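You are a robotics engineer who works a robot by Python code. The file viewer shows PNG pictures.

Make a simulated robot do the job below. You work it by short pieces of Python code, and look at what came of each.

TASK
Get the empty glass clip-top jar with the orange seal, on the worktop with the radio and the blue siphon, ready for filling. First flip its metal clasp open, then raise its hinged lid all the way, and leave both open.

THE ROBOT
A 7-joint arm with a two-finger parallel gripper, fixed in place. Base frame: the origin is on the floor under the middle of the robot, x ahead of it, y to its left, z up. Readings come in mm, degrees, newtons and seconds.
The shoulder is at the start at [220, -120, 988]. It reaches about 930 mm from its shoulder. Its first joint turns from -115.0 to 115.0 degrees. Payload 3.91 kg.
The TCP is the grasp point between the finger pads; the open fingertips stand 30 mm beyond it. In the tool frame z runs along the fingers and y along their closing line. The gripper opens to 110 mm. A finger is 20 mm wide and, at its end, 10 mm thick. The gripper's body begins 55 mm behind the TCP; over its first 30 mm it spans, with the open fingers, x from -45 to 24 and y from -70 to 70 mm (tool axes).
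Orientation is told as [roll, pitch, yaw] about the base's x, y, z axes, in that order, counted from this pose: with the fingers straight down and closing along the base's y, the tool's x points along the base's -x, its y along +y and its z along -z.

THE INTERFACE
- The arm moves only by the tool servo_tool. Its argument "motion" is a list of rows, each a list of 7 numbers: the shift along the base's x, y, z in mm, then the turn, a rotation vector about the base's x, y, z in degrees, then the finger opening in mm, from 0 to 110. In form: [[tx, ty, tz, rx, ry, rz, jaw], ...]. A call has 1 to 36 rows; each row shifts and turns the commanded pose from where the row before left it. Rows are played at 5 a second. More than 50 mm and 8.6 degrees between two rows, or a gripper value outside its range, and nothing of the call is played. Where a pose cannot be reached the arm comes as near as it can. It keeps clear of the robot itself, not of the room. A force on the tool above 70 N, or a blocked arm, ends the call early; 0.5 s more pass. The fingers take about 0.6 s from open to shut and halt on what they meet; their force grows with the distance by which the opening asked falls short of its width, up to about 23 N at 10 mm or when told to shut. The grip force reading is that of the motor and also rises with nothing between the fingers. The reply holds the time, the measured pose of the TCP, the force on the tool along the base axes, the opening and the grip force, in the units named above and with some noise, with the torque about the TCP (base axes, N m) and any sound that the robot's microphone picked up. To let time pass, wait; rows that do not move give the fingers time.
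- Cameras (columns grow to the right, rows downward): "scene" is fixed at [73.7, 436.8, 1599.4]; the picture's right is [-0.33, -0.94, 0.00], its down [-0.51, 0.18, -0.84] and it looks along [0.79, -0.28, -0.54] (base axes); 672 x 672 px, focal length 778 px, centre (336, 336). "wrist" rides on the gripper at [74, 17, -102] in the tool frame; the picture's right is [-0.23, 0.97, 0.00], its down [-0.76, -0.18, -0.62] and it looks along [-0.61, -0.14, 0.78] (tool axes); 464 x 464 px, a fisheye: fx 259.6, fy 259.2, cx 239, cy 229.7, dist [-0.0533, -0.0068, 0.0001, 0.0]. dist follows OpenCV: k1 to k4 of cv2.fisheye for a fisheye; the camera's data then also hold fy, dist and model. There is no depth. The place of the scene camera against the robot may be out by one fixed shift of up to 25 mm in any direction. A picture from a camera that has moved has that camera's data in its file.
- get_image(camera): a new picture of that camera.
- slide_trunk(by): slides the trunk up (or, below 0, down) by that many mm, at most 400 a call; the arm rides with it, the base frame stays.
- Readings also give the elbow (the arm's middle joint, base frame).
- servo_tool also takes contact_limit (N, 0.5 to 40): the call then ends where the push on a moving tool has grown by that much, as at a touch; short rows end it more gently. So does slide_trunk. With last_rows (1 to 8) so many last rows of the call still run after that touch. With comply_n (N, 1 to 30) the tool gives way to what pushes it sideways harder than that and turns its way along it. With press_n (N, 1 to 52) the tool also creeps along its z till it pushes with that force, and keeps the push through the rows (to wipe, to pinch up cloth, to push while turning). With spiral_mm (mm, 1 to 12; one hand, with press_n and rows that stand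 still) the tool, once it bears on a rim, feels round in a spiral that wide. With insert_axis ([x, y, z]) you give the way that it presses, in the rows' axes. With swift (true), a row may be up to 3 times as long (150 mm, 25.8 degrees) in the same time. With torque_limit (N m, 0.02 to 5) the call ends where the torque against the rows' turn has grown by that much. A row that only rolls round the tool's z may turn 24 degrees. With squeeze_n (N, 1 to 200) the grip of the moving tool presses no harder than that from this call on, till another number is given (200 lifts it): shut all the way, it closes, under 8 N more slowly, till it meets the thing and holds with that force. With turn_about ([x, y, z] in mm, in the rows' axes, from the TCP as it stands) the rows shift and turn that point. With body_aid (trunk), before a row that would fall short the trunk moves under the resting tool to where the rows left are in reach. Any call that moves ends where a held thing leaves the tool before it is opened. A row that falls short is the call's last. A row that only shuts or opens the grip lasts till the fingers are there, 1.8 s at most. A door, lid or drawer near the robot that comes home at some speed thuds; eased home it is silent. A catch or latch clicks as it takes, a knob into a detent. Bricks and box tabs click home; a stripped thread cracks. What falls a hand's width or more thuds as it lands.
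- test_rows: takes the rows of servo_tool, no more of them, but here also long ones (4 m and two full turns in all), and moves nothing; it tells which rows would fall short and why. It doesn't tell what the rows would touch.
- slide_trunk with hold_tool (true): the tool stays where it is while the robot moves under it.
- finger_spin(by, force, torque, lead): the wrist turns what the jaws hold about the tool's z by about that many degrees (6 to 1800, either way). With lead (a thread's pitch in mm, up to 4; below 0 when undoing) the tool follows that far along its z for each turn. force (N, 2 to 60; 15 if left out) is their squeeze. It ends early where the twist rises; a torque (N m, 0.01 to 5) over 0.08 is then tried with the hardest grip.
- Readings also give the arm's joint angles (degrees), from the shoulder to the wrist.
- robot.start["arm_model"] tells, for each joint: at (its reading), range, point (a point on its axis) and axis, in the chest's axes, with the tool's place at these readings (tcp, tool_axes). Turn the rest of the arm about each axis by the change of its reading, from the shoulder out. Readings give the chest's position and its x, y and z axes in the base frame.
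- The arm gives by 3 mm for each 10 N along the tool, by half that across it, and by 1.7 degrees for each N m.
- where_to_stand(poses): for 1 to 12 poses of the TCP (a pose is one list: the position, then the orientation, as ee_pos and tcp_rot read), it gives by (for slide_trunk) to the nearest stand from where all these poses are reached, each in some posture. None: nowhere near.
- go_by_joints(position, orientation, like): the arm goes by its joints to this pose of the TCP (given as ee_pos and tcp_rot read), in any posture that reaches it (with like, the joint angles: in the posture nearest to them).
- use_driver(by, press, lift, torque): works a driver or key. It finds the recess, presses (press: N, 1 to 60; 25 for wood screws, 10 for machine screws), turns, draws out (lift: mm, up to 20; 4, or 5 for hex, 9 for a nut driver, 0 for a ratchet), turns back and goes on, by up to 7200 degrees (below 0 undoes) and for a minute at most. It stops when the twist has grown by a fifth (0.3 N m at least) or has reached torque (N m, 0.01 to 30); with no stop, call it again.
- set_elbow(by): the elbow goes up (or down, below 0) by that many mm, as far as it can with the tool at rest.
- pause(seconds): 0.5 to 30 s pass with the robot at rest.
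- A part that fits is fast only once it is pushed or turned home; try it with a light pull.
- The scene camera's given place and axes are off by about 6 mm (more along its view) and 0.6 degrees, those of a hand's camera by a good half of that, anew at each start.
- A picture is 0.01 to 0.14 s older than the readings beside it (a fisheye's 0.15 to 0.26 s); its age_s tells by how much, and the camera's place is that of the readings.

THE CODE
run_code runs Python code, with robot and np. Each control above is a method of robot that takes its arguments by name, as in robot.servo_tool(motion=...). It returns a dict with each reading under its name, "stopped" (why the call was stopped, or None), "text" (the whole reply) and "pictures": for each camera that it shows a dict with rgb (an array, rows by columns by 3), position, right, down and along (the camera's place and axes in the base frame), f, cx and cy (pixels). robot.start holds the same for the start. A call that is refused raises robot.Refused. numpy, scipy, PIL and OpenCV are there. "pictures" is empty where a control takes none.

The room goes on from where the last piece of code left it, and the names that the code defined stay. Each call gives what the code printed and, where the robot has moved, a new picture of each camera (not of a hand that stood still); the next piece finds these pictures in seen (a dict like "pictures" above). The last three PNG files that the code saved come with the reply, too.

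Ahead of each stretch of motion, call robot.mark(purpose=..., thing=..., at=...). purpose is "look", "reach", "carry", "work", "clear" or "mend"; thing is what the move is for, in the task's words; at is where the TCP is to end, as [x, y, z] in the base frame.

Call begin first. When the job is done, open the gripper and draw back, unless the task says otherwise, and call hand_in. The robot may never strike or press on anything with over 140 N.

Request:
begin()

```text
The code runs in /workdir/runs/start0.
clock: 0.0
ee_pos: [479.3, 58.1, 1263.8]
tcp_rot: [0.0, -0.1, 0.0]
ft_force: [-0.9, -0.1, -1.0]
torque: [-0.03, 0.01, 0.0]
grip_width: 110.1
grip_force: 0.1
joint angles: [-20.8, -7.7, 11.7, 87.1, 1.6, 100.5, 32.6]
elbow: [206.1, -119.0, 1371.4]
trunk travel left (down, up): [-563.0, 427.0]
chest position: [220.3, 0.4, 987.0]
chest axes: [[1.0, 0.0004, -0.0006], [-0.0004, 1.0, 0.0003], [0.0006, -0.0003, 1.0]]
at 0 s; pictures: scene, wrist
```

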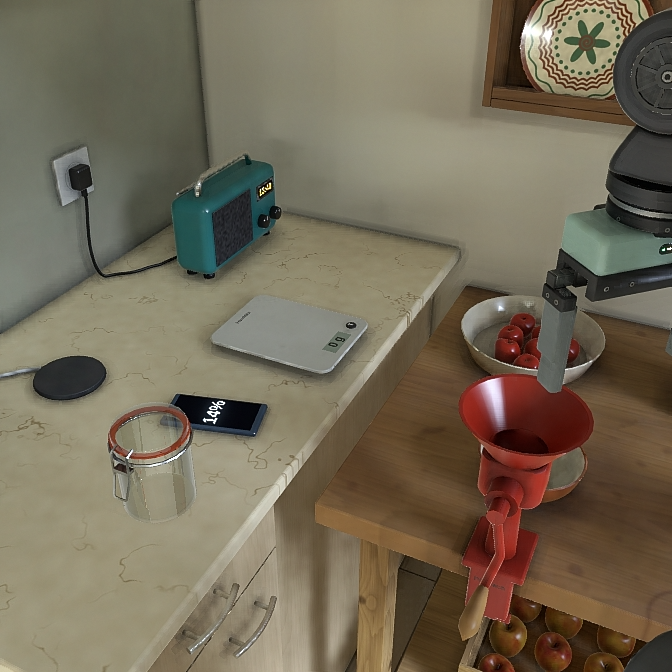

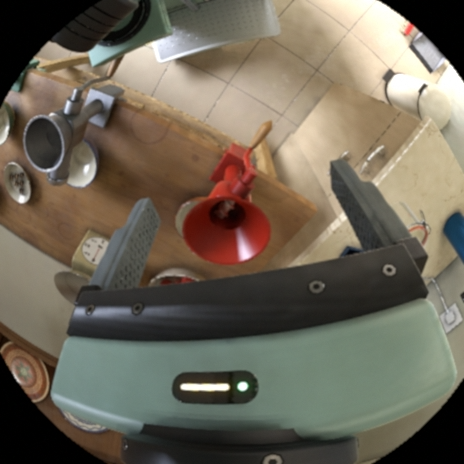

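```python
import numpy as np, cv2
from PIL import Image
print(robot.start.keys())
for k,v in robot.start.items():
    if k!='pictures': print(k,v)
for c,p in robot.start['pictures'].items():
    print(c,{k:(v if k!='rgb' else v.shape) for k,v in p.items()})
def crop(img,x0,y0,x1,y1,s,name):
    a=cv2.resize(np.ascontiguousarray(img[y0:y1,x0:x1]),None,fx=s,fy=s,interpolation=cv2.INTER_CUBIC)
    Image.fromarray(a).save(name)
sc=robot.start['pictures']['scene']
crop(sc['rgb'],85,385,225,535,6,'a.png')
crop(robot.start['pictures']['wrist']['rgb'],330,140,464,340,5,'b.png')
```

```text
dict_keys(['stopped', 'text', 'clock', 'ee_pos', 'tcp_rot', 'ft_force', 'torque', 'grip_width', 'grip_force', 'joint angles', 'elbow', 'trunk travel left (down, up)', 'chest position', 'chest axes', 'pictures', 'arm_model'])
stopped None
text clock: 0.0
ee_pos: [479.3, 58.1, 1263.8]
tcp_rot: [0.0, -0.1, 0.0]
ft_force: [-0.9, -0.1, -1.0]
torque: [-0.03, 0.01, 0.0]
grip_width: 110.1
grip_force: 0.1
joint angles: [-20.8, -7.7, 11.7, 87.1, 1.6, 100.5, 32.6]
elbow: [206.1, -119.0, 1371.4]
trunk travel left (down, up): [-563.0, 427.0]
chest position: [220.3, 0.4, 987.0]
chest axes: [[1.0, 0.0004, -0.0006], [-0.0004, 1.0, 0.0003], [0.0006, -0.0003, 1.0]]
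clock 0.0
ee_pos [479.3, 58.1, 1263.8]
tcp_rot [0.0, -0.1, 0.0]
ft_force [-0.9, -0.1, -1.0]
torque [-0.03, 0.01, 0.0]
grip_width 110.1
grip_force 0.1
joint angles [-20.8, -7.7, 11.7, 87.1, 1.6, 100.5, 32.6]
elbow [206.1, -119.0, 1371.4]
trunk travel left (down, up) [-563.0, 427.0]
chest position [220.3, 0.4, 987.0]
chest axes [[1.0, 0.0004, -0.0006], [-0.0004, 1.0, 0.0003], [0.0006, -0.0003, 1.0]]
arm_model {'at': [-20.78, -7.72, 11.7, 87.08, 1.57, 100.47, 32.64], 'range': [[-112.0, 112.0], [-18.0, 155.0], [-147.0, 147.0], [2.0, 147.0], [-164.0, 164.0], [-115.0, 115.0], [-172.0, 172.0]], 'point': [[-0.5, -119.7, -99.6], [-0.6, -119.7, 0.4], [-15.0, -125.1, 113.8], [-17.0, -117.4, 383.5], [66.3, -62.8, 440.6], [256.7, 59.4, 482.5], [256.8, 59.3, 412.5]], 'axis': [[0.0006, -0.0003, -1.0], [-0.3547, 0.935, -0.0005], [-0.1261, -0.0473, 0.9909], [-0.5352, 0.8442, -0.0278], [0.8277, 0.5308, 0.1821], [-0.5397, 0.8419, -0.0009], [0.0008, -0.0005, -1.0]], 'slides': [False, False, False, False, False, False, False], 'tcp': [256.9, 59.3, 277.5], 'tool_axes': [[-1.0, -0.0004, -0.0008], [-0.0004, 1.0, -0.0005], [0.0008, -0.0005, -1.0]]}
scene {'position': array([  73.7,  436.8, 1599.4]), 'right': array([-0.3348, -0.9423,  0.    ]), 'down': array([-0.5125,  0.1821, -0.8392]), 'along': array([ 0.7908, -0.2809, -0.5438]), 'f': 778.0, 'cx': 336.0, 'cy': 336.0, 'age_s': 0.074, 'rgb': (672, 672, 3)}
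wrist {'position': array([ 404.8,   76.6, 1366.3]), 'right': array([0.227 , 0.9739, 0.0017]), 'down': array([ 0.7615, -0.1786,  0.6231]), 'along': array([ 0.6071, -0.1402, -0.7821]), 'f': 259.6, 'cx': 239.0, 'cy': 229.7, 'fy': 259.2, 'dist': array([-0.0533, -0.0068,  0.0001,  0.    ]), 'model': 'fisheye', 'age_s': 0.22, 'rgb': (464, 464, 3)}
at 0 s; pictures: a.png, b.png
```

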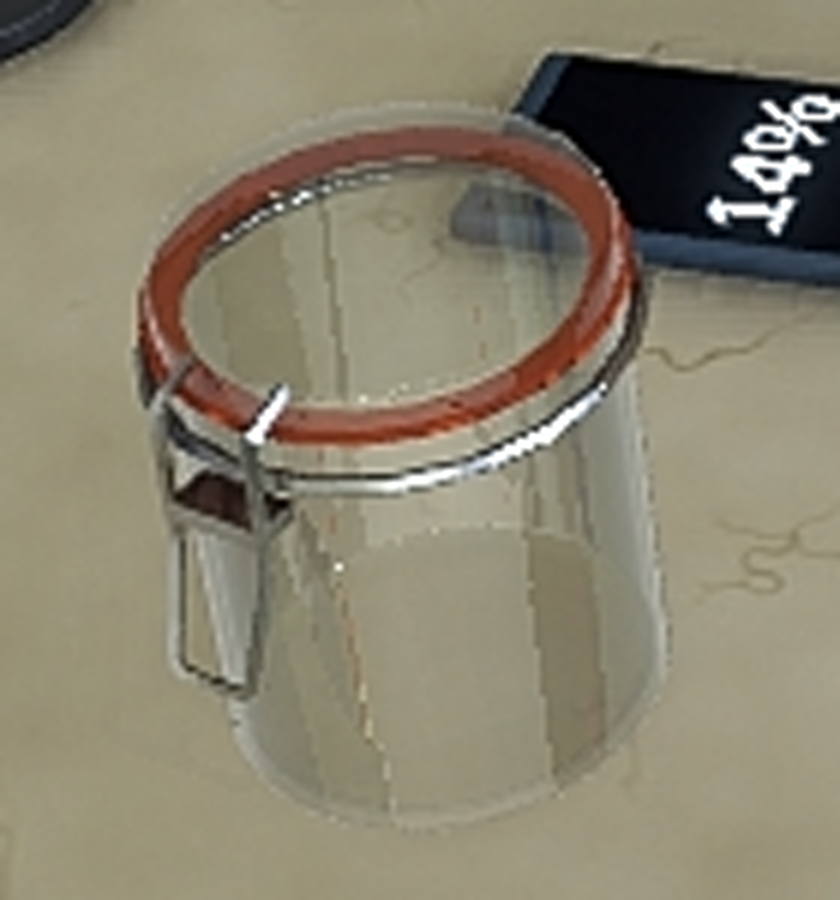

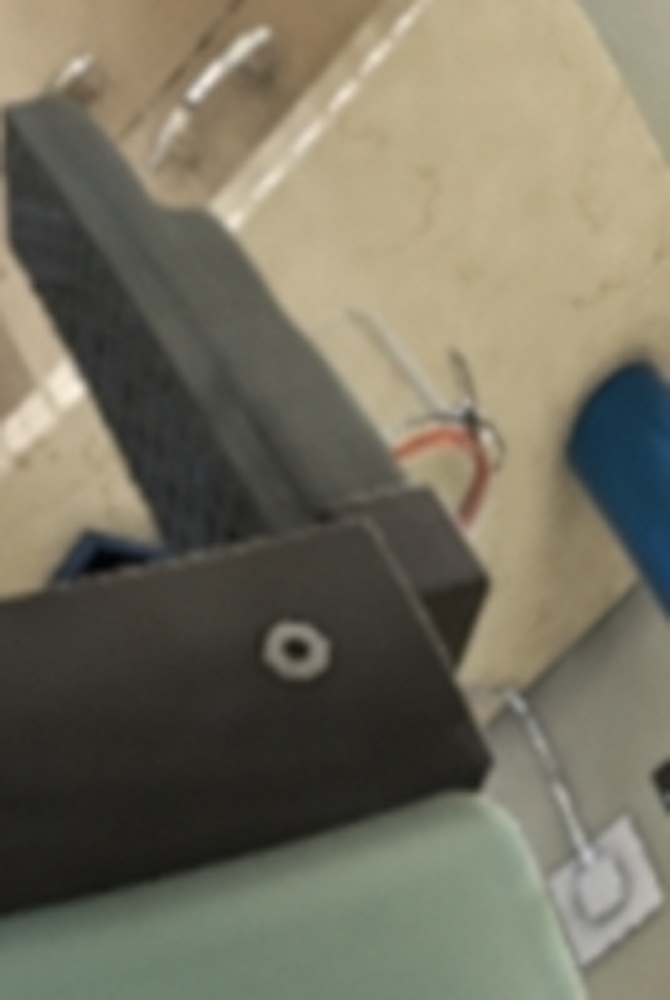

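```python
def grab(cam,n=8):
    ims=[]
    for i in range(n):
        r=robot.get_image(camera=cam); p=r['pictures'][cam]; ims.append(p['rgb'].astype(float))
    p=dict(p); p['rgb']=np.clip(np.mean(ims,0),0,255).astype(np.uint8); return p
def ray(p,u,v):
    if p.get('model')=='fisheye':
        K=np.array([[p['f'],0,p['cx']],[0,p['fy'],p['cy']],[0,0,1]])
        x,y=cv2.fisheye.undistortPoints(np.array([[[u,v]]],float),K,np.array(p['dist'],float))[0,0]
    else:
        x=(u-p['cx'])/p['f']; y=(v-p['cy'])/p['f']
    d=np.array(p['along'])+x*np.array(p['right'])+y*np.array(p['down'])
    return np.array(p['position'],float),d/np.linalg.norm(d)
def proj(p,P):
    P=np.atleast_2d(np.array(P,float))-np.array(p['position'])
    x=P@np.array(p['right']);y=P@np.array(p['down']);z=P@np.array(p['along'])
    if p.get('model')=='fisheye':
        r=np.hypot(x,y); th=np.arctan2(r,z); k=p['dist']
        td=th*(1+k[0]*th**2+k[1]*th**4+k[2]*th**6+k[3]*th**8)
        return np.c_[p['cx']+p['f']*td*x/np.maximum(r,1e-9),p['cy']+p['fy']*td*y/np.maximum(r,1e-9)]
    return np.c_[p['cx']+p['f']*x/z,p['cy']+p['f']*y/z]
def atz(p,u,v,z):
    o,d=ray(p,u,v); return o+d*(z-o[2])/d[2]
def tri(*rs):
    A=np.zeros((3,3));b=np.zeros(3)
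    for o,d in rs:
        M=np.eye(3)-np.outer(d,d);A+=M;b+=M@o
    P=np.linalg.solve(A,b)
    return P,[round(float(np.linalg.norm(np.cross(P-o,d))),1) for o,d in rs]
np.set_printoptions(precision=1,suppress=True)
S0=grab('scene',12); W0=grab('wrist',12)
crop(S0['rgb'],95,390,205,530,8,'a.png')
crop(W0['rgb'],380,180,450,260,12,'b.png')
crop(W0['rgb'],0,0,464,464,2,'c.png')
def wp(x,y): return (330+(x+.5)/5-.5,140+(y+.5)/5-.5)
def sp(x,y): return (85+(x+.5)/6-.5,385+(y+.5)/6-.5)
print(tri(ray(S0,*sp(210,680)),ray(W0,*wp(455,355))))
print(tri(ray(S0,*sp(220,500)),ray(W0,*wp(472,420))))
print(tri(ray(S0,80,180),ray(W0,*wp(600,885))))
```

```text
(array([784.5, 453.9, 938.4]), [3.0, 3.0])
(array([796.6, 445.7, 973.3]), [2.5, 2.5])
(array([ 890.9,  431.2, 1241. ]), [49.3, 49.3])
at 0 s; pictures: a.png, b.png, c.png
```

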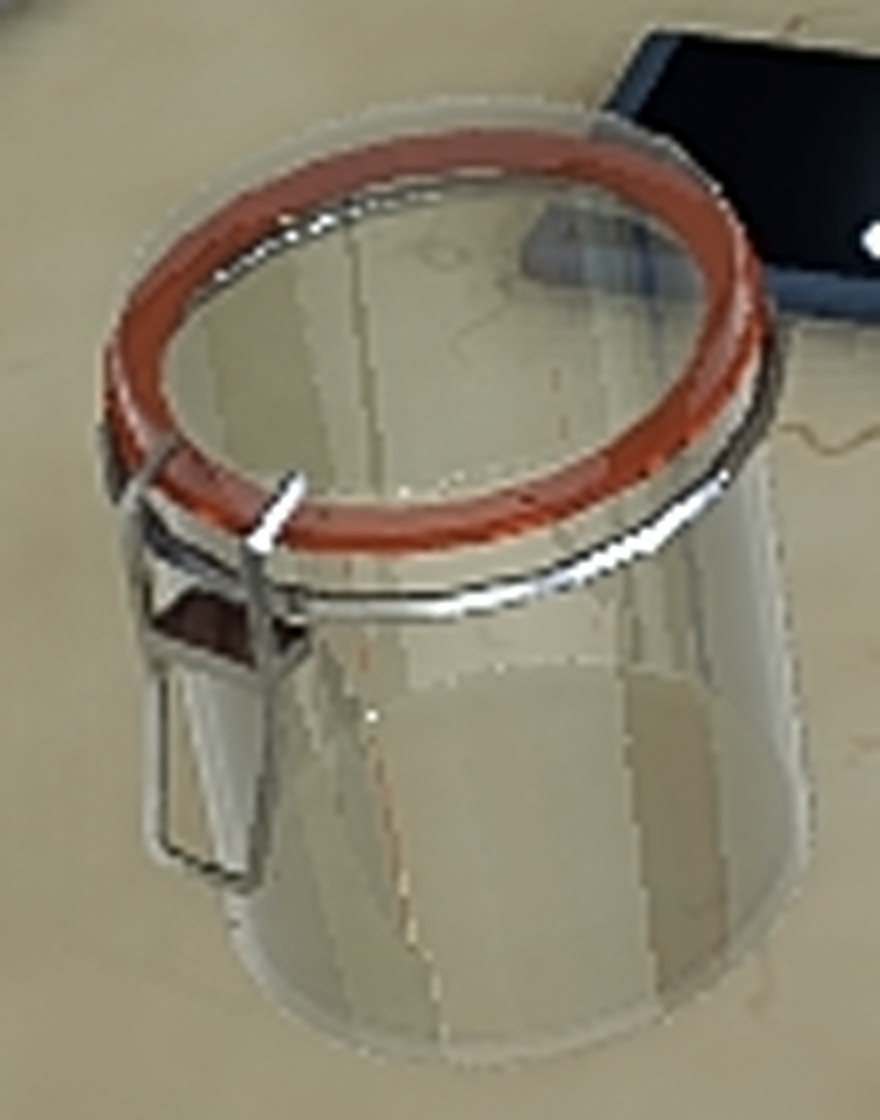

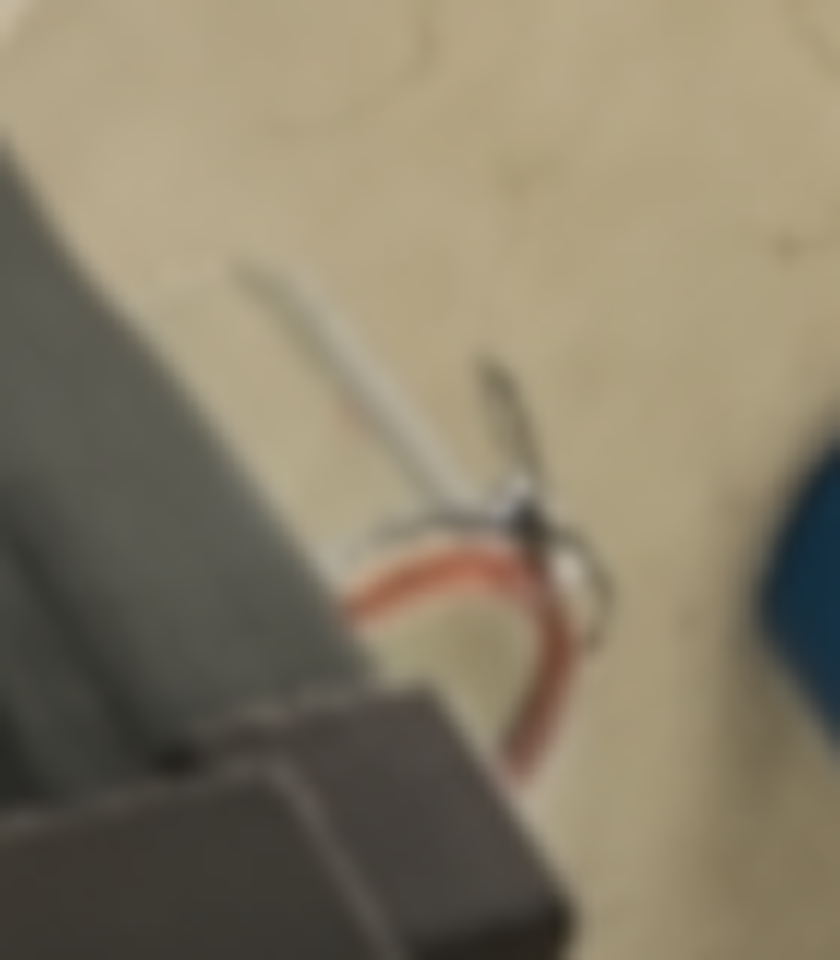

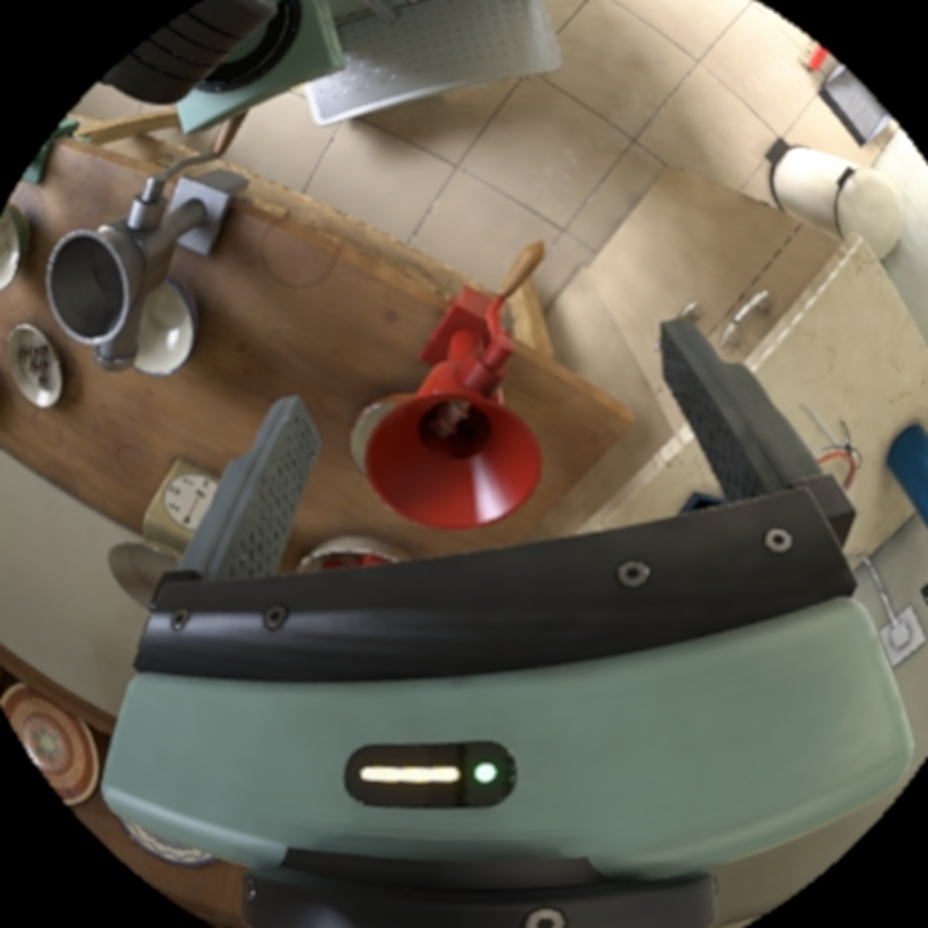

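```python
def sp8(x,y): return (95+(x+.5)/8-.5,390+(y+.5)/8-.5)
def wp12(x,y): return (380+(x+.5)/12-.5,180+(y+.5)/12-.5)
from scipy.optimize import least_squares
def circ(c,r,n=720):
    a=np.linspace(0,2*np.pi,n); return np.c_[c[0]+r*np.cos(a),c[1]+r*np.sin(a),np.full(n,c[2])]
inner=[(162,380),(185,310),(250,250),(350,197),(480,170),(600,180),(680,225),(708,295),(680,380),(600,445),(500,487),(400,503),(300,500),(210,462)]
inner=np.array([sp8(*q) for q in inner])
winner=np.array([wp12(*q) for q in [(370,622),(420,597),(470,585),(520,595),(541,640),(530,700),(505,755)]])
def dist(p,pts,C):
    uv=proj(p,C); return np.min(np.linalg.norm(pts[:,None]-uv[None],axis=2),axis=1)
f=lambda x: np.r_[dist(S0,inner,circ(x[:3],x[3],3000)),dist(W0,winner,circ(x[:3],x[3],3000))]
r=least_squares(f,[840,420,990,40],diff_step=1e-4); print(r.x,r.fun)
base=np.array([sp8(*q) for q in [(232,930),(300,1020),(450,1065),(600,1045),(720,985),(800,880),(812,800)]])
c=r.x
r2=least_squares(lambda x: dist(S0,base,circ([c[0],c[1],x[0]],x[1],3000)),[880,50],diff_step=1e-4);print(r2.x,r2.fun)
for n,q in dict(hookL=(178,440),hookR=(298,478),kL=(130,505),kR=(255,548),pivL=(148,655),pivR=(268,682),tailL=(153,850),tailR=(250,888)).items():
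    print(n,[atz(S0,*sp8(*q),z) for z in (940,970,1000)])
zt=r2.x[0]
for n,q in dict(edge1=(460,250),edge2=(300,462),edge3=(145,662),wall1=(0,333),wall2=(170,226),phone=(215,413),charger=(70,378)).items(): print(n,atz(S0,*q,zt))
for n,q in dict(siphon=(450,222),siph2=(444,228),siph3=(455,213),corner=(431,119),wall=(438,278)).items(): print(n,atz(W0,*q,zt))
```

```text
[832.5 405.9 991.9  40.1] [0.7 0.2 0.6 0.4 0.1 0.7 0.8 0.2 0.7 1.3 1.4 1.3 0.5 0.1 2.  2.2 2.4 2.3
 0.4 1.5 2.1]
[884.8  45.9] [0.7 0.3 0.1 0.  0.  0.7 0.5]
hookL [array([885.5, 446.8, 940. ]), array([848.5, 446.3, 970. ]), array([ 811.6,  445.9, 1000. ])]
hookR [array([869.7, 429.8, 940. ]), array([833.5, 430.1, 970. ]), array([ 797.3,  430.4, 1000. ])]
kL [array([872.1, 455.7, 940. ]), array([835.8, 454.8, 970. ]), array([ 799.5,  453.9, 1000. ])]
kR [array([855.2, 438.3, 940. ]), array([819.7, 438.2, 970. ]), array([ 784.1,  438.1, 1000. ])]
pivL [array([836. , 456.7, 940. ]), array([801.3, 455.8, 970. ]), array([ 766.6,  454.9, 1000. ])]
pivR [array([823.7, 440.1, 940. ]), array([789.6, 439.9, 970. ]), array([ 755.5,  439.8, 1000. ])]
tailL [array([793. , 460.5, 940. ]), array([760.2, 459.4, 970. ]), array([ 727.5,  458.4, 1000. ])]
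tailR [array([780.2, 447.9, 940. ]), array([748.1, 447.4, 970. ]), array([ 715.9,  446.9, 1000. ])]
edge1 [1331.7 -278.   884.8]
edge2 [834.1 218.3 884.8]
edge3 [599.  458.1 884.8]
wall1 [1312.8  602.5  884.8]
wall2 [1644.7  259.3  884.8]
phone [976.7 304.2 884.8]
charger [1138.2  498.8  884.8]
siphon [902.5 657.6 884.8]
siph2 [922.2 633.4 884.8]
siph3 [868.8 671.8 884.8]
corner [559.8 498.9 884.8]
wall [1207.1  719.1  884.8]
at 0 s; pictures: none, as the robot has not moved
```

```python
from scipy.spatial.transform import Rotation as Rot
print('funnel',tri(ray(S0,526,415),ray(W0,227,230)))
print('crank',tri(ray(S0,464,637),ray(W0,270,122)))
print('tablecorner',tri(ray(S0,316,504),ray(W0,317,208)))
R0=np.diag([-1.,1,-1])
def R_of(rpy): return Rot.from_euler('xyz',rpy,degrees=True).as_matrix()@R0
def rpy_of(R): return Rot.from_matrix(R@R0.T).as_euler('xyz',degrees=True)
def Rtool(az,tilt,roll=0):
    # z points to azimuth az, tilt degrees below level; roll about tool z
    return R_of([0,-(90-tilt),az])@Rot.from_euler('z',roll,degrees=True).as_matrix()
state=dict(robot.start)
def rows_to(p0,R0_,p1,R1,j0,j1,step=40,astep=7,n=None):
    d=np.array(p1,float)-p0; rv=Rot.from_matrix(R1@R0_.T).as_rotvec(degrees=True)
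    if n is None: n=int(max(1,np.ceil(np.linalg.norm(d)/step),np.ceil(np.linalg.norm(rv)/astep)))
    return [list(d/n)+list(rv/n)+[j0+(j1-j0)*(i+1)/n] for i in range(n)]
p0=np.array(state['ee_pos']);Rs=R_of(state['tcp_rot'])
for tilt in (20,30,40,50,60):
    R=Rtool(42,tilt)
    rows=rows_to(p0,Rs,[785,455,945],R,110,40)
    print(tilt,robot.test_rows(motion=rows)['text'])
    print(robot.where_to_stand(poses=[[785,455,945]+list(rpy_of(R))])['text'])
```

```text
funnel (array([ 654.8,   -0.1, 1041.4]), [1.4, 1.4])
crank (array([555.4, 109.9, 821.9]), [0.6, 0.6])
tablecorner (array([819.5, 198.8, 807.6]), [4.9, 4.9])
20 every row is in reach
by: 0.0
30 every row is in reach
by: 0.0
40 every row is in reach
by: 0.0
50 every row is in reach
by: 100.0
60 every row is in reach
by: None
at 0 s; pictures: scene, wrist
```

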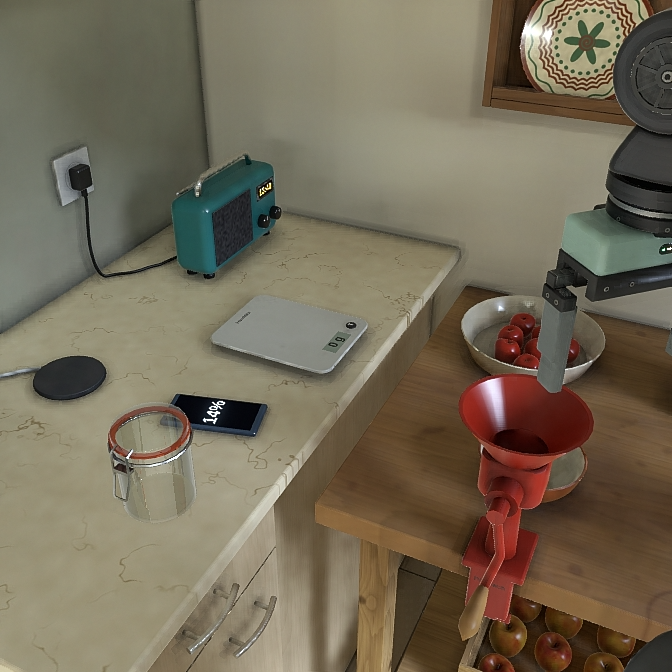

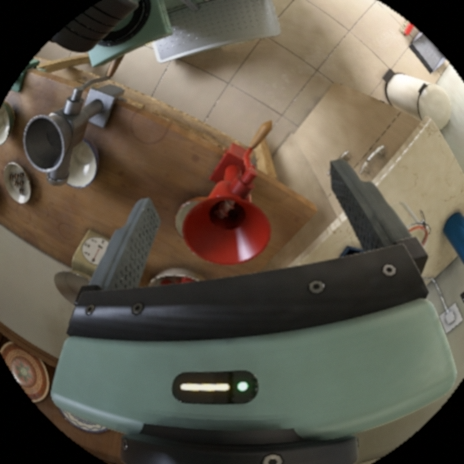

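```python
log=[]
def upd(r):
    global state
    state=r; log.append(r); print(r['text']); return r
cmd_p=np.array(state['ee_pos'],float); cmd_R=R_of(state['tcp_rot']); cmd_j=110
def ease(n):
    t=np.linspace(0,1,n+1); s=t*t*(3-2*t)*0.6+0.4*t; return np.diff(s),s[1:]
def go(p,R=None,j=None,step=35,astep=6,**kw):
    global cmd_p,cmd_R,cmd_j
    R=cmd_R if R is None else R; j=cmd_j if j is None else j
    d=np.array(p,float)-cmd_p; rv=Rot.from_matrix(R@cmd_R.T).as_rotvec(degrees=True)
    n=int(max(1,np.ceil(np.linalg.norm(d)/step),np.ceil(np.linalg.norm(rv)/astep)))
    ds,s=ease(n)
    rows=[[float(x) for x in list(d*a)+list(rv*a)+[cmd_j+(j-cmd_j)*b]] for a,b in zip(ds,s)]
    r=upd(robot.servo_tool(motion=rows,**kw))
    if r['stopped']: cmd_p=np.array(r['ee_pos'],float); cmd_R=R_of(r['tcp_rot'])
    else: cmd_p=np.array(p,float); cmd_R=R
    cmd_j=j
    return r
robot.mark(purpose='reach',thing='metal clasp of the clip-top jar',at=[711,388,1029])
go([711,388,1029],Rtool(42,40),55)
W1=grab('wrist',10); S1=grab('scene',6)
crop(W1['rgb'][::-1,::-1],0,0,464,464,2,'a.png')
```

```text
clock: 4.6
ee_pos: [710.3, 388.9, 1029.1]
tcp_rot: [0.1, -49.8, 42.1]
ft_force: [-0.1, -0.3, 0.1]
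torque: [0.03, 0.02, 0.02]
grip_width: 55.0
grip_force: 0.1
joint angles: [-40.5, 32.3, 9.8, 86.8, -37.3, 14.0, 36.8]
elbow: [395.0, 37.4, 1289.4]
joints allow a turn about the tool's z of: [220.0, -230.0]
trunk travel left (down, up): [-563.0, 427.0]
chest position: [220.6, 0.7, 986.9]
chest axes: [[1.0, 0.0, -0.0009], [0.0, 1.0, -0.0001], [0.0009, 0.0001, 1.0]]
at 5 s; pictures: scene, wrist, a.png
```

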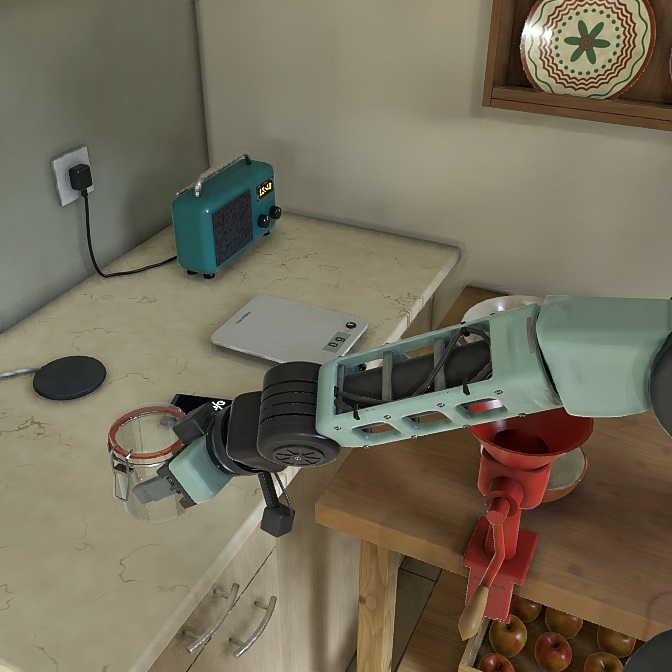

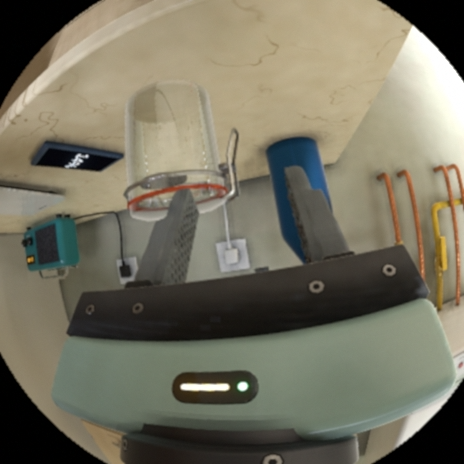

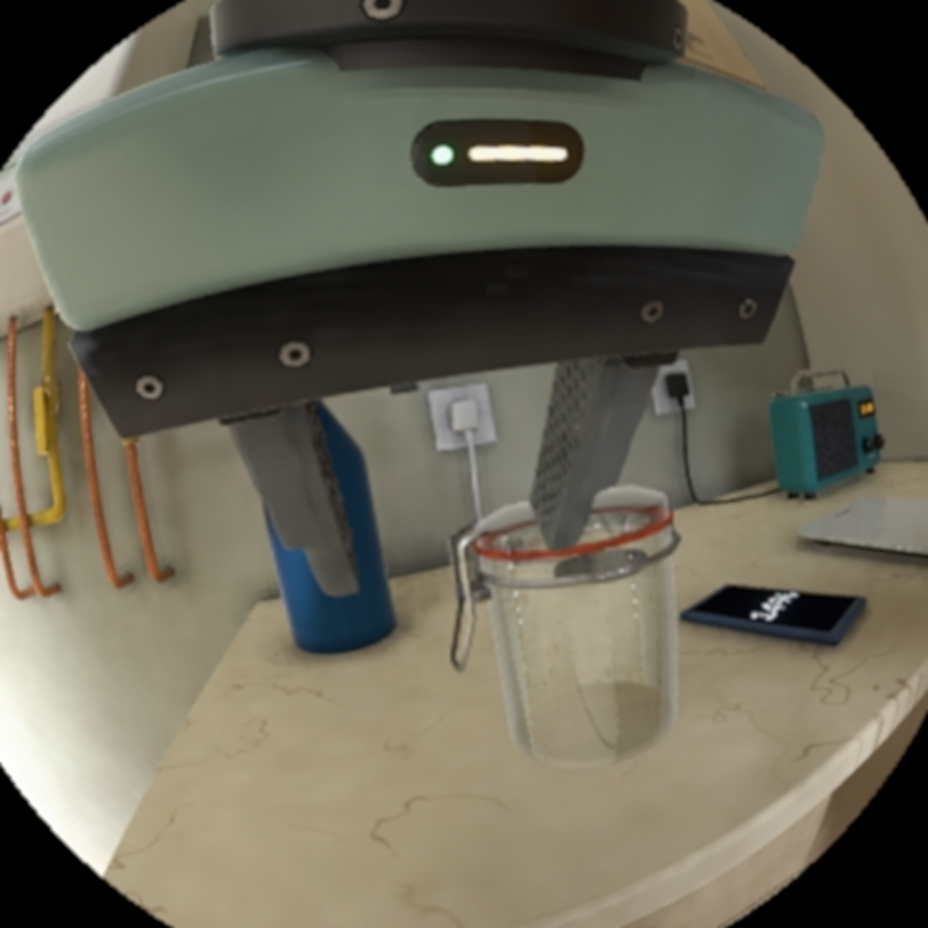

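```python
def virt(p,target,f=2400,w=900,h=900,up=(0,0,1)):
    o=np.array(p['position'],float); a=np.array(target,float)-o; a/=np.linalg.norm(a)
    r=np.cross(a,up); r/=np.linalg.norm(r); d=np.cross(a,r)
    uu,vv=np.meshgrid(np.arange(w),np.arange(h))
    D=a+((uu-w/2)/f)[...,None]*r+((vv-h/2)/f)[...,None]*d
    uv=proj(p,o+D.reshape(-1,3)*100).reshape(h,w,2).astype(np.float32)
    im=cv2.remap(p['rgb'],uv[...,0],uv[...,1],cv2.INTER_LANCZOS4)
    return dict(rgb=im,position=o,right=r,down=d,along=a,f=f,cx=w/2,cy=h/2)
def save(v,name,pts=None,grid=True,sharp=0):
    im=v['rgb'].copy()
    if sharp:
        b=cv2.GaussianBlur(im,(0,0),sharp); im=cv2.addWeighted(im,2.0,b,-1.0,0)
    if pts is not None:
        for q in proj(v,pts):
            if np.all(np.abs(q)<5000): cv2.circle(im,(int(round(q[0])),int(round(q[1]))),1,(0,255,0),-1)
    if grid:
        for x in range(0,im.shape[1],100): cv2.line(im,(x,0),(x,8),(255,255,0),1); cv2.putText(im,str(x),(x+2,20),0,.4,(255,255,0))
        for y in range(0,im.shape[0],100): cv2.line(im,(0,y),(8,y),(255,255,0),1); cv2.putText(im,str(y),(10,y+4),0,.4,(255,255,0))
    Image.fromarray(im).save(name)
W1=grab('wrist',25)
V1=virt(W1,[822,416,950],f=1600,w=1000,h=1000); save(V1,'a.png',sharp=8)
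V1b=virt(W1,[793,449,968],f=2600); save(V1b,'b.png',sharp=12)
```

```text
at 5 s; pictures: a.png, b.png
```

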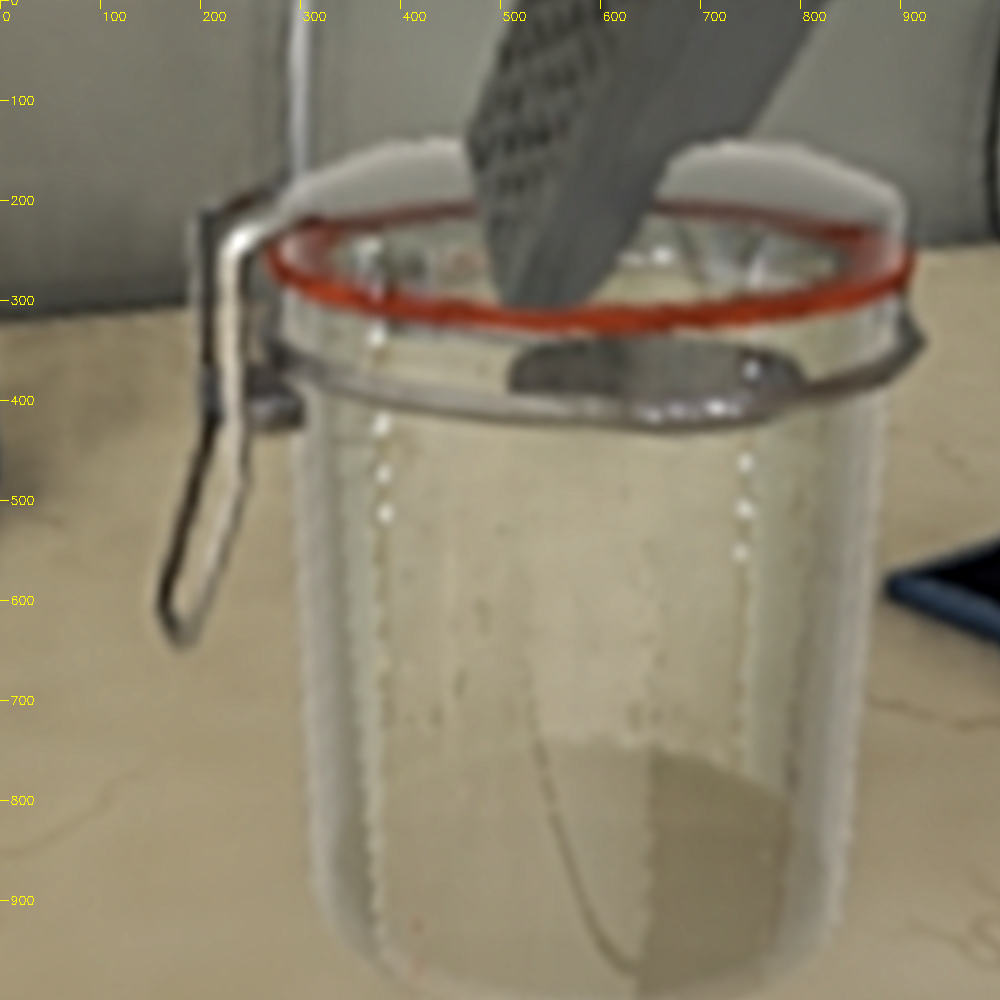

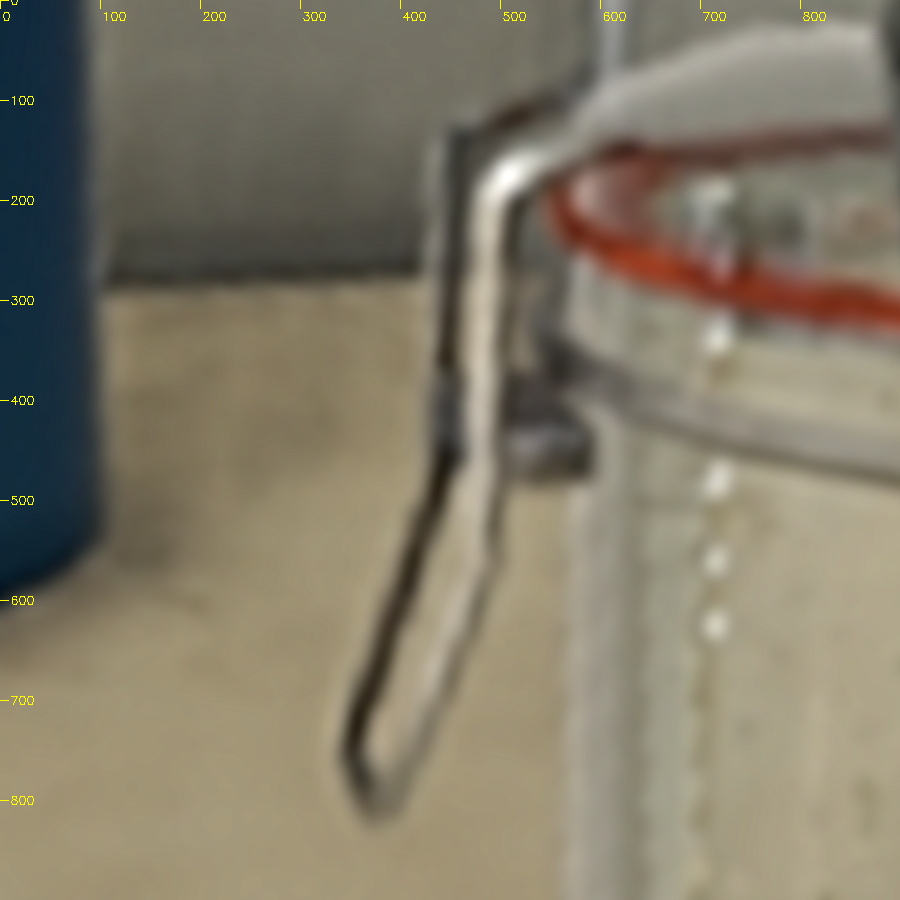

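```python
F=dict(kR=((505,178),(255,548)),kL=((452,140),(130,505)),pivR=((483,450),(268,682)),pivL=((447,395),(148,655)),tailR=((385,812),(250,888)),tailL=((352,745),(153,850)),hookR=((610,135),(298,478)),hookL=((560,100),(178,440)))
for n,(a,b) in F.items(): print(n,tri(ray(V1b,*a),ray(S0,*sp8(*b))))
def fingers_pts(p,R,j):
    P=[]
    for s in (1,-1):
        for x in (-10,10):
            for y in (j/2,j/2+10):
                for z in np.arange(-55,31,2.5): P.append([x,s*y,z])
        for x in np.arange(-10,11,2.):
            for y in (j/2,j/2+10): P.append([x,s*y,30])
    return np.array(p)+np.array(P)@R.T
P1=np.array(state['ee_pos']);R1=R_of(state['tcp_rot'])
save(virt(S1,P1,f=7000),'a.png',fingers_pts(P1,R1,55))
save(virt(S0,p0+[0,30,10],f=2500),'b.png',fingers_pts(p0,Rs,110))
save(virt(W1,P1,f=900),'c.png',fingers_pts(P1,R1,55))
```

```text
kR (array([787.7, 438.7, 995.9]), [0.9, 0.9])
kL (array([803.2, 454.8, 995.5]), [1.3, 1.3])
pivR (array([786.7, 440.3, 971.6]), [0.8, 0.8])
pivL (array([801.6, 455.7, 970. ]), [0.3, 0.3])
tailR (array([782.7, 448.3, 936.5]), [0.9, 0.9])
tailL (array([795.1, 461.1, 936.1]), [1.5, 1.5])
hookR (array([794.9, 431.7, 999.9]), [2.0, 2.0])
hookL (array([810.2, 446.9, 999.3]), [1.8, 1.8])
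at 5 s; pictures: a.png, b.png, c.png
```

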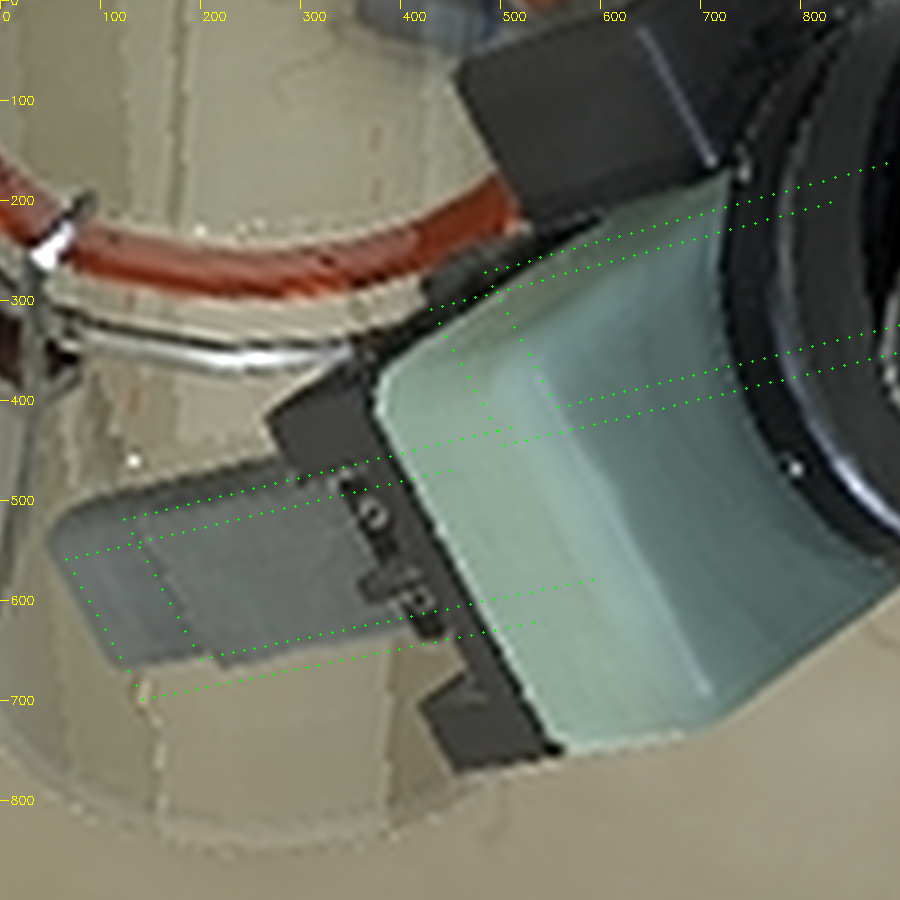

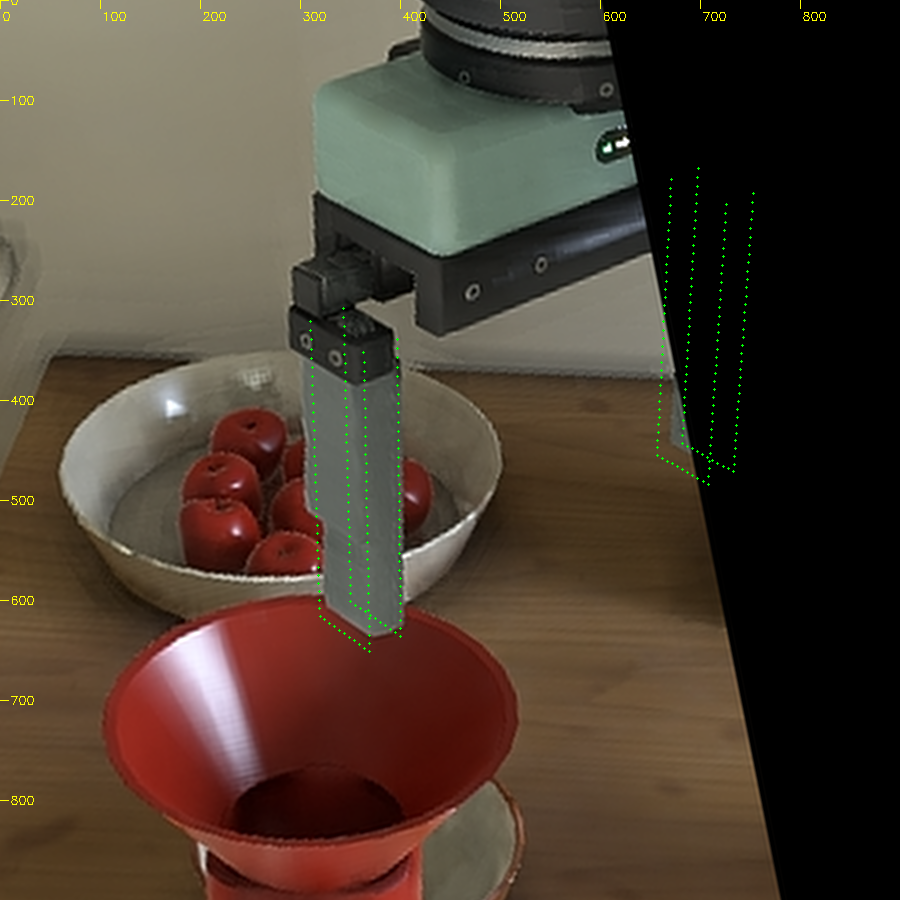

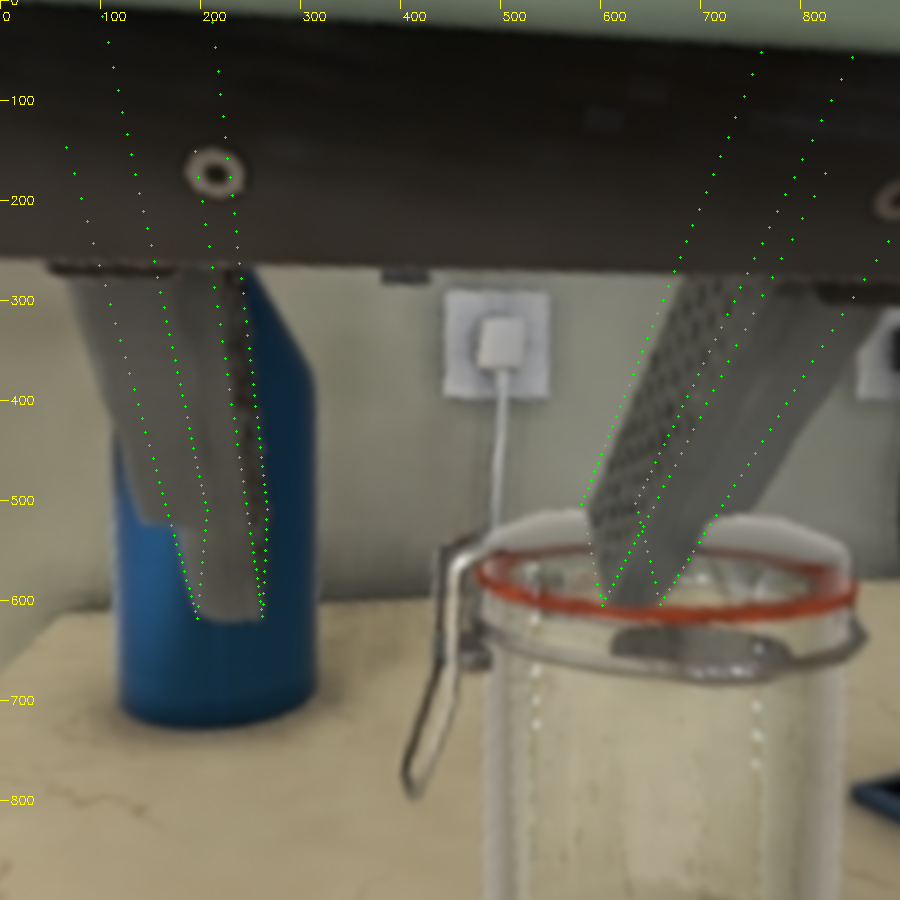

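```python
def corrS(S):
    S=dict(S); S['position']=np.array(S['position'])+1.5*np.array(S['right'])+3.0*np.array(S['down']); return S
S0c=corrS(S0)
G={n:tri(ray(V1b,*a),ray(S0c,*sp8(*b))) for n,(a,b) in F.items()}
outerS=np.array([sp8(*q) for q in [(105,375),(150,480),(300,545),(400,552),(520,530),(650,470),(740,390),(770,310)]])
outerW=np.array([(266,268),(330,308),(450,330),(580,337),(700,330),(830,306),(913,272)],float)
innerW=np.array([(330,255),(838,262),(400,225),(760,222)],float)
f=lambda x: np.r_[dist(S0c,inner,circ([x[0],x[1],x[2]],x[3],3000)),dist(S0c,outerS,circ([x[0],x[1],x[4]],x[5],3000)),dist(V1,outerW,circ([x[0],x[1],x[4]],x[5],6000))/5,dist(V1,innerW,circ([x[0],x[1],x[2]],x[3],6000))/8]
r=least_squares(f,[832,406,992,40,989,49],diff_step=1e-4); print(r.x,r.fun)
C=r.x[:2]
for uv in [(293,500),(300,700),(312,880),(885,450),(870,650),(848,880)]:
    o,d=ray(V1,*uv); d2=d[:2]/np.linalg.norm(d[:2]); q=C-o[:2]; print('wall r',round(d2[0]*q[1]-d2[1]*q[0],1))
az=136; nn=np.array([np.cos(np.radians(az)),np.sin(np.radians(az)),0]); tt=np.array([nn[1],-nn[0],0])
def loc(P): P=np.array(P)-[C[0],C[1],0]; return np.array([P@nn,P@tt,P[...,2]]).T
def wor(r,t,z): return np.array([C[0],C[1],0])+r*nn+t*tt+np.array([0,0,z])
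for n,(P,e) in G.items(): print(n,P,loc(P),e)
r2=least_squares(lambda x: dist(S0c,base,circ([C[0],C[1],x[0]],x[1],3000)),[880,50],diff_step=1e-4);print(r2.x,r2.fun)
```

```text
[831.2 405.5 989.6  39.6 988.3  48.4] [0.7 0.  0.9 0.7 0.2 0.7 1.2 0.7 0.4 0.4 0.5 0.6 0.1 0.5 0.4 0.3 0.6 0.3
 0.5 0.5 0.4 0.9 0.3 0.8 0.9 0.7 0.2 1.7 0.5 0.4 1.4 1.1 0.7]
wall r -46.3
wall r -46.7
wall r -46.1
wall r 46.4
wall r 46.7
wall r 46.5
kR [784.  437.2 996. ] [ 55.9 -10.  996. ] [0.1, 0.1]
kL [799.6 453.2 995.5] [ 55.9  12.4 995.5] [0.2, 0.2]
pivR [783.  438.8 972. ] [ 57.8  -9.5 972. ] [0.4, 0.4]
pivL [798.  454.2 970.3] [ 57.7  11.9 970.3] [1.4, 1.4]
tailR [779.3 446.9 937. ] [ 66.1  -6.2 937. ] [0.5, 0.5]
tailL [791.8 459.7 936.5] [ 66.   11.7 936.5] [0.1, 0.1]
hookR [ 791.   430.2 1000. ] [  46.1  -10.2 1000. ] [1.0, 1.0]
hookL [806.4 445.4 999.3] [ 45.6  11.4 999.3] [0.7, 0.7]
[881.7  46. ] [0.3 0.  0.1 0.  0.2 0.3 0.1]
at 5 s; pictures: none, as the robot has not moved
```

```python
az=135; nn=np.array([np.cos(np.radians(az)),np.sin(np.radians(az)),0]); tt=np.array([nn[1],-nn[0],0])
Rh=Rtool(41,25); J=80
def tcp_for(padtip,R,J): # padtip: middle of right finger's pad edge at the fingertip
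    return np.array(padtip)-R@np.array([0,-J/2,30])
Pin=tcp_for(wor(58.5,0,932),Rh,J)
Ppre=Pin-28*Rh[:,2]
print(Pin,Ppre,loc(Pin),loc(Pin+Rh@[74,17,-102]))
print(robot.test_rows(motion=rows_to(cmd_p,cmd_R,Ppre,Rh,55,J))['text'])
robot.mark(purpose='reach',thing='metal clasp of the clip-top jar',at=[float(x) for x in Ppre])
go(Ppre,Rh,J,step=22,astep=4)
W2=grab('wrist',20); S2=grab('scene',6)
V2=virt(W2,wor(50,0,960),f=1200,w=1000,h=1000)
model=np.r_[circ([C[0],C[1],988.3],48.4,90),circ([C[0],C[1],882],46.4,90),[g[0] for g in G.values()]]
save(V2,'a.png',np.r_[model,fingers_pts(state['ee_pos'],R_of(state['tcp_rot']),J)],sharp=6)
save(virt(corrS(S2),wor(50,0,960),f=5000),'b.png')
```

```text
[743.1 459.2 944.7] [723.9 442.5 956.5] [100.3 -24.3 944.7] [ 125.9 -146.6  920.7]
every row is in reach
clock: 6.1
ee_pos: [722.0, 443.7, 957.4]
tcp_rot: [-0.2, -64.8, 41.1]
ft_force: [0.0, -0.1, -0.2]
torque: [0.05, 0.01, 0.01]
grip_width: 80.2
grip_force: 0.1
joint angles: [-75.1, 49.8, -39.0, 87.4, -24.3, -16.3, 52.1]
elbow: [323.8, 173.9, 1213.1]
joints allow a turn about the tool's z of: [310.0, -310.0]
trunk travel left (down, up): [-563.0, 427.0]
chest position: [220.5, 0.8, 987.0]
chest axes: [[1.0, 0.0, -0.0008], [0.0, 1.0, -0.0003], [0.0008, 0.0003, 1.0]]
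at 6 s; pictures: scene, wrist, a.png, b.png
```

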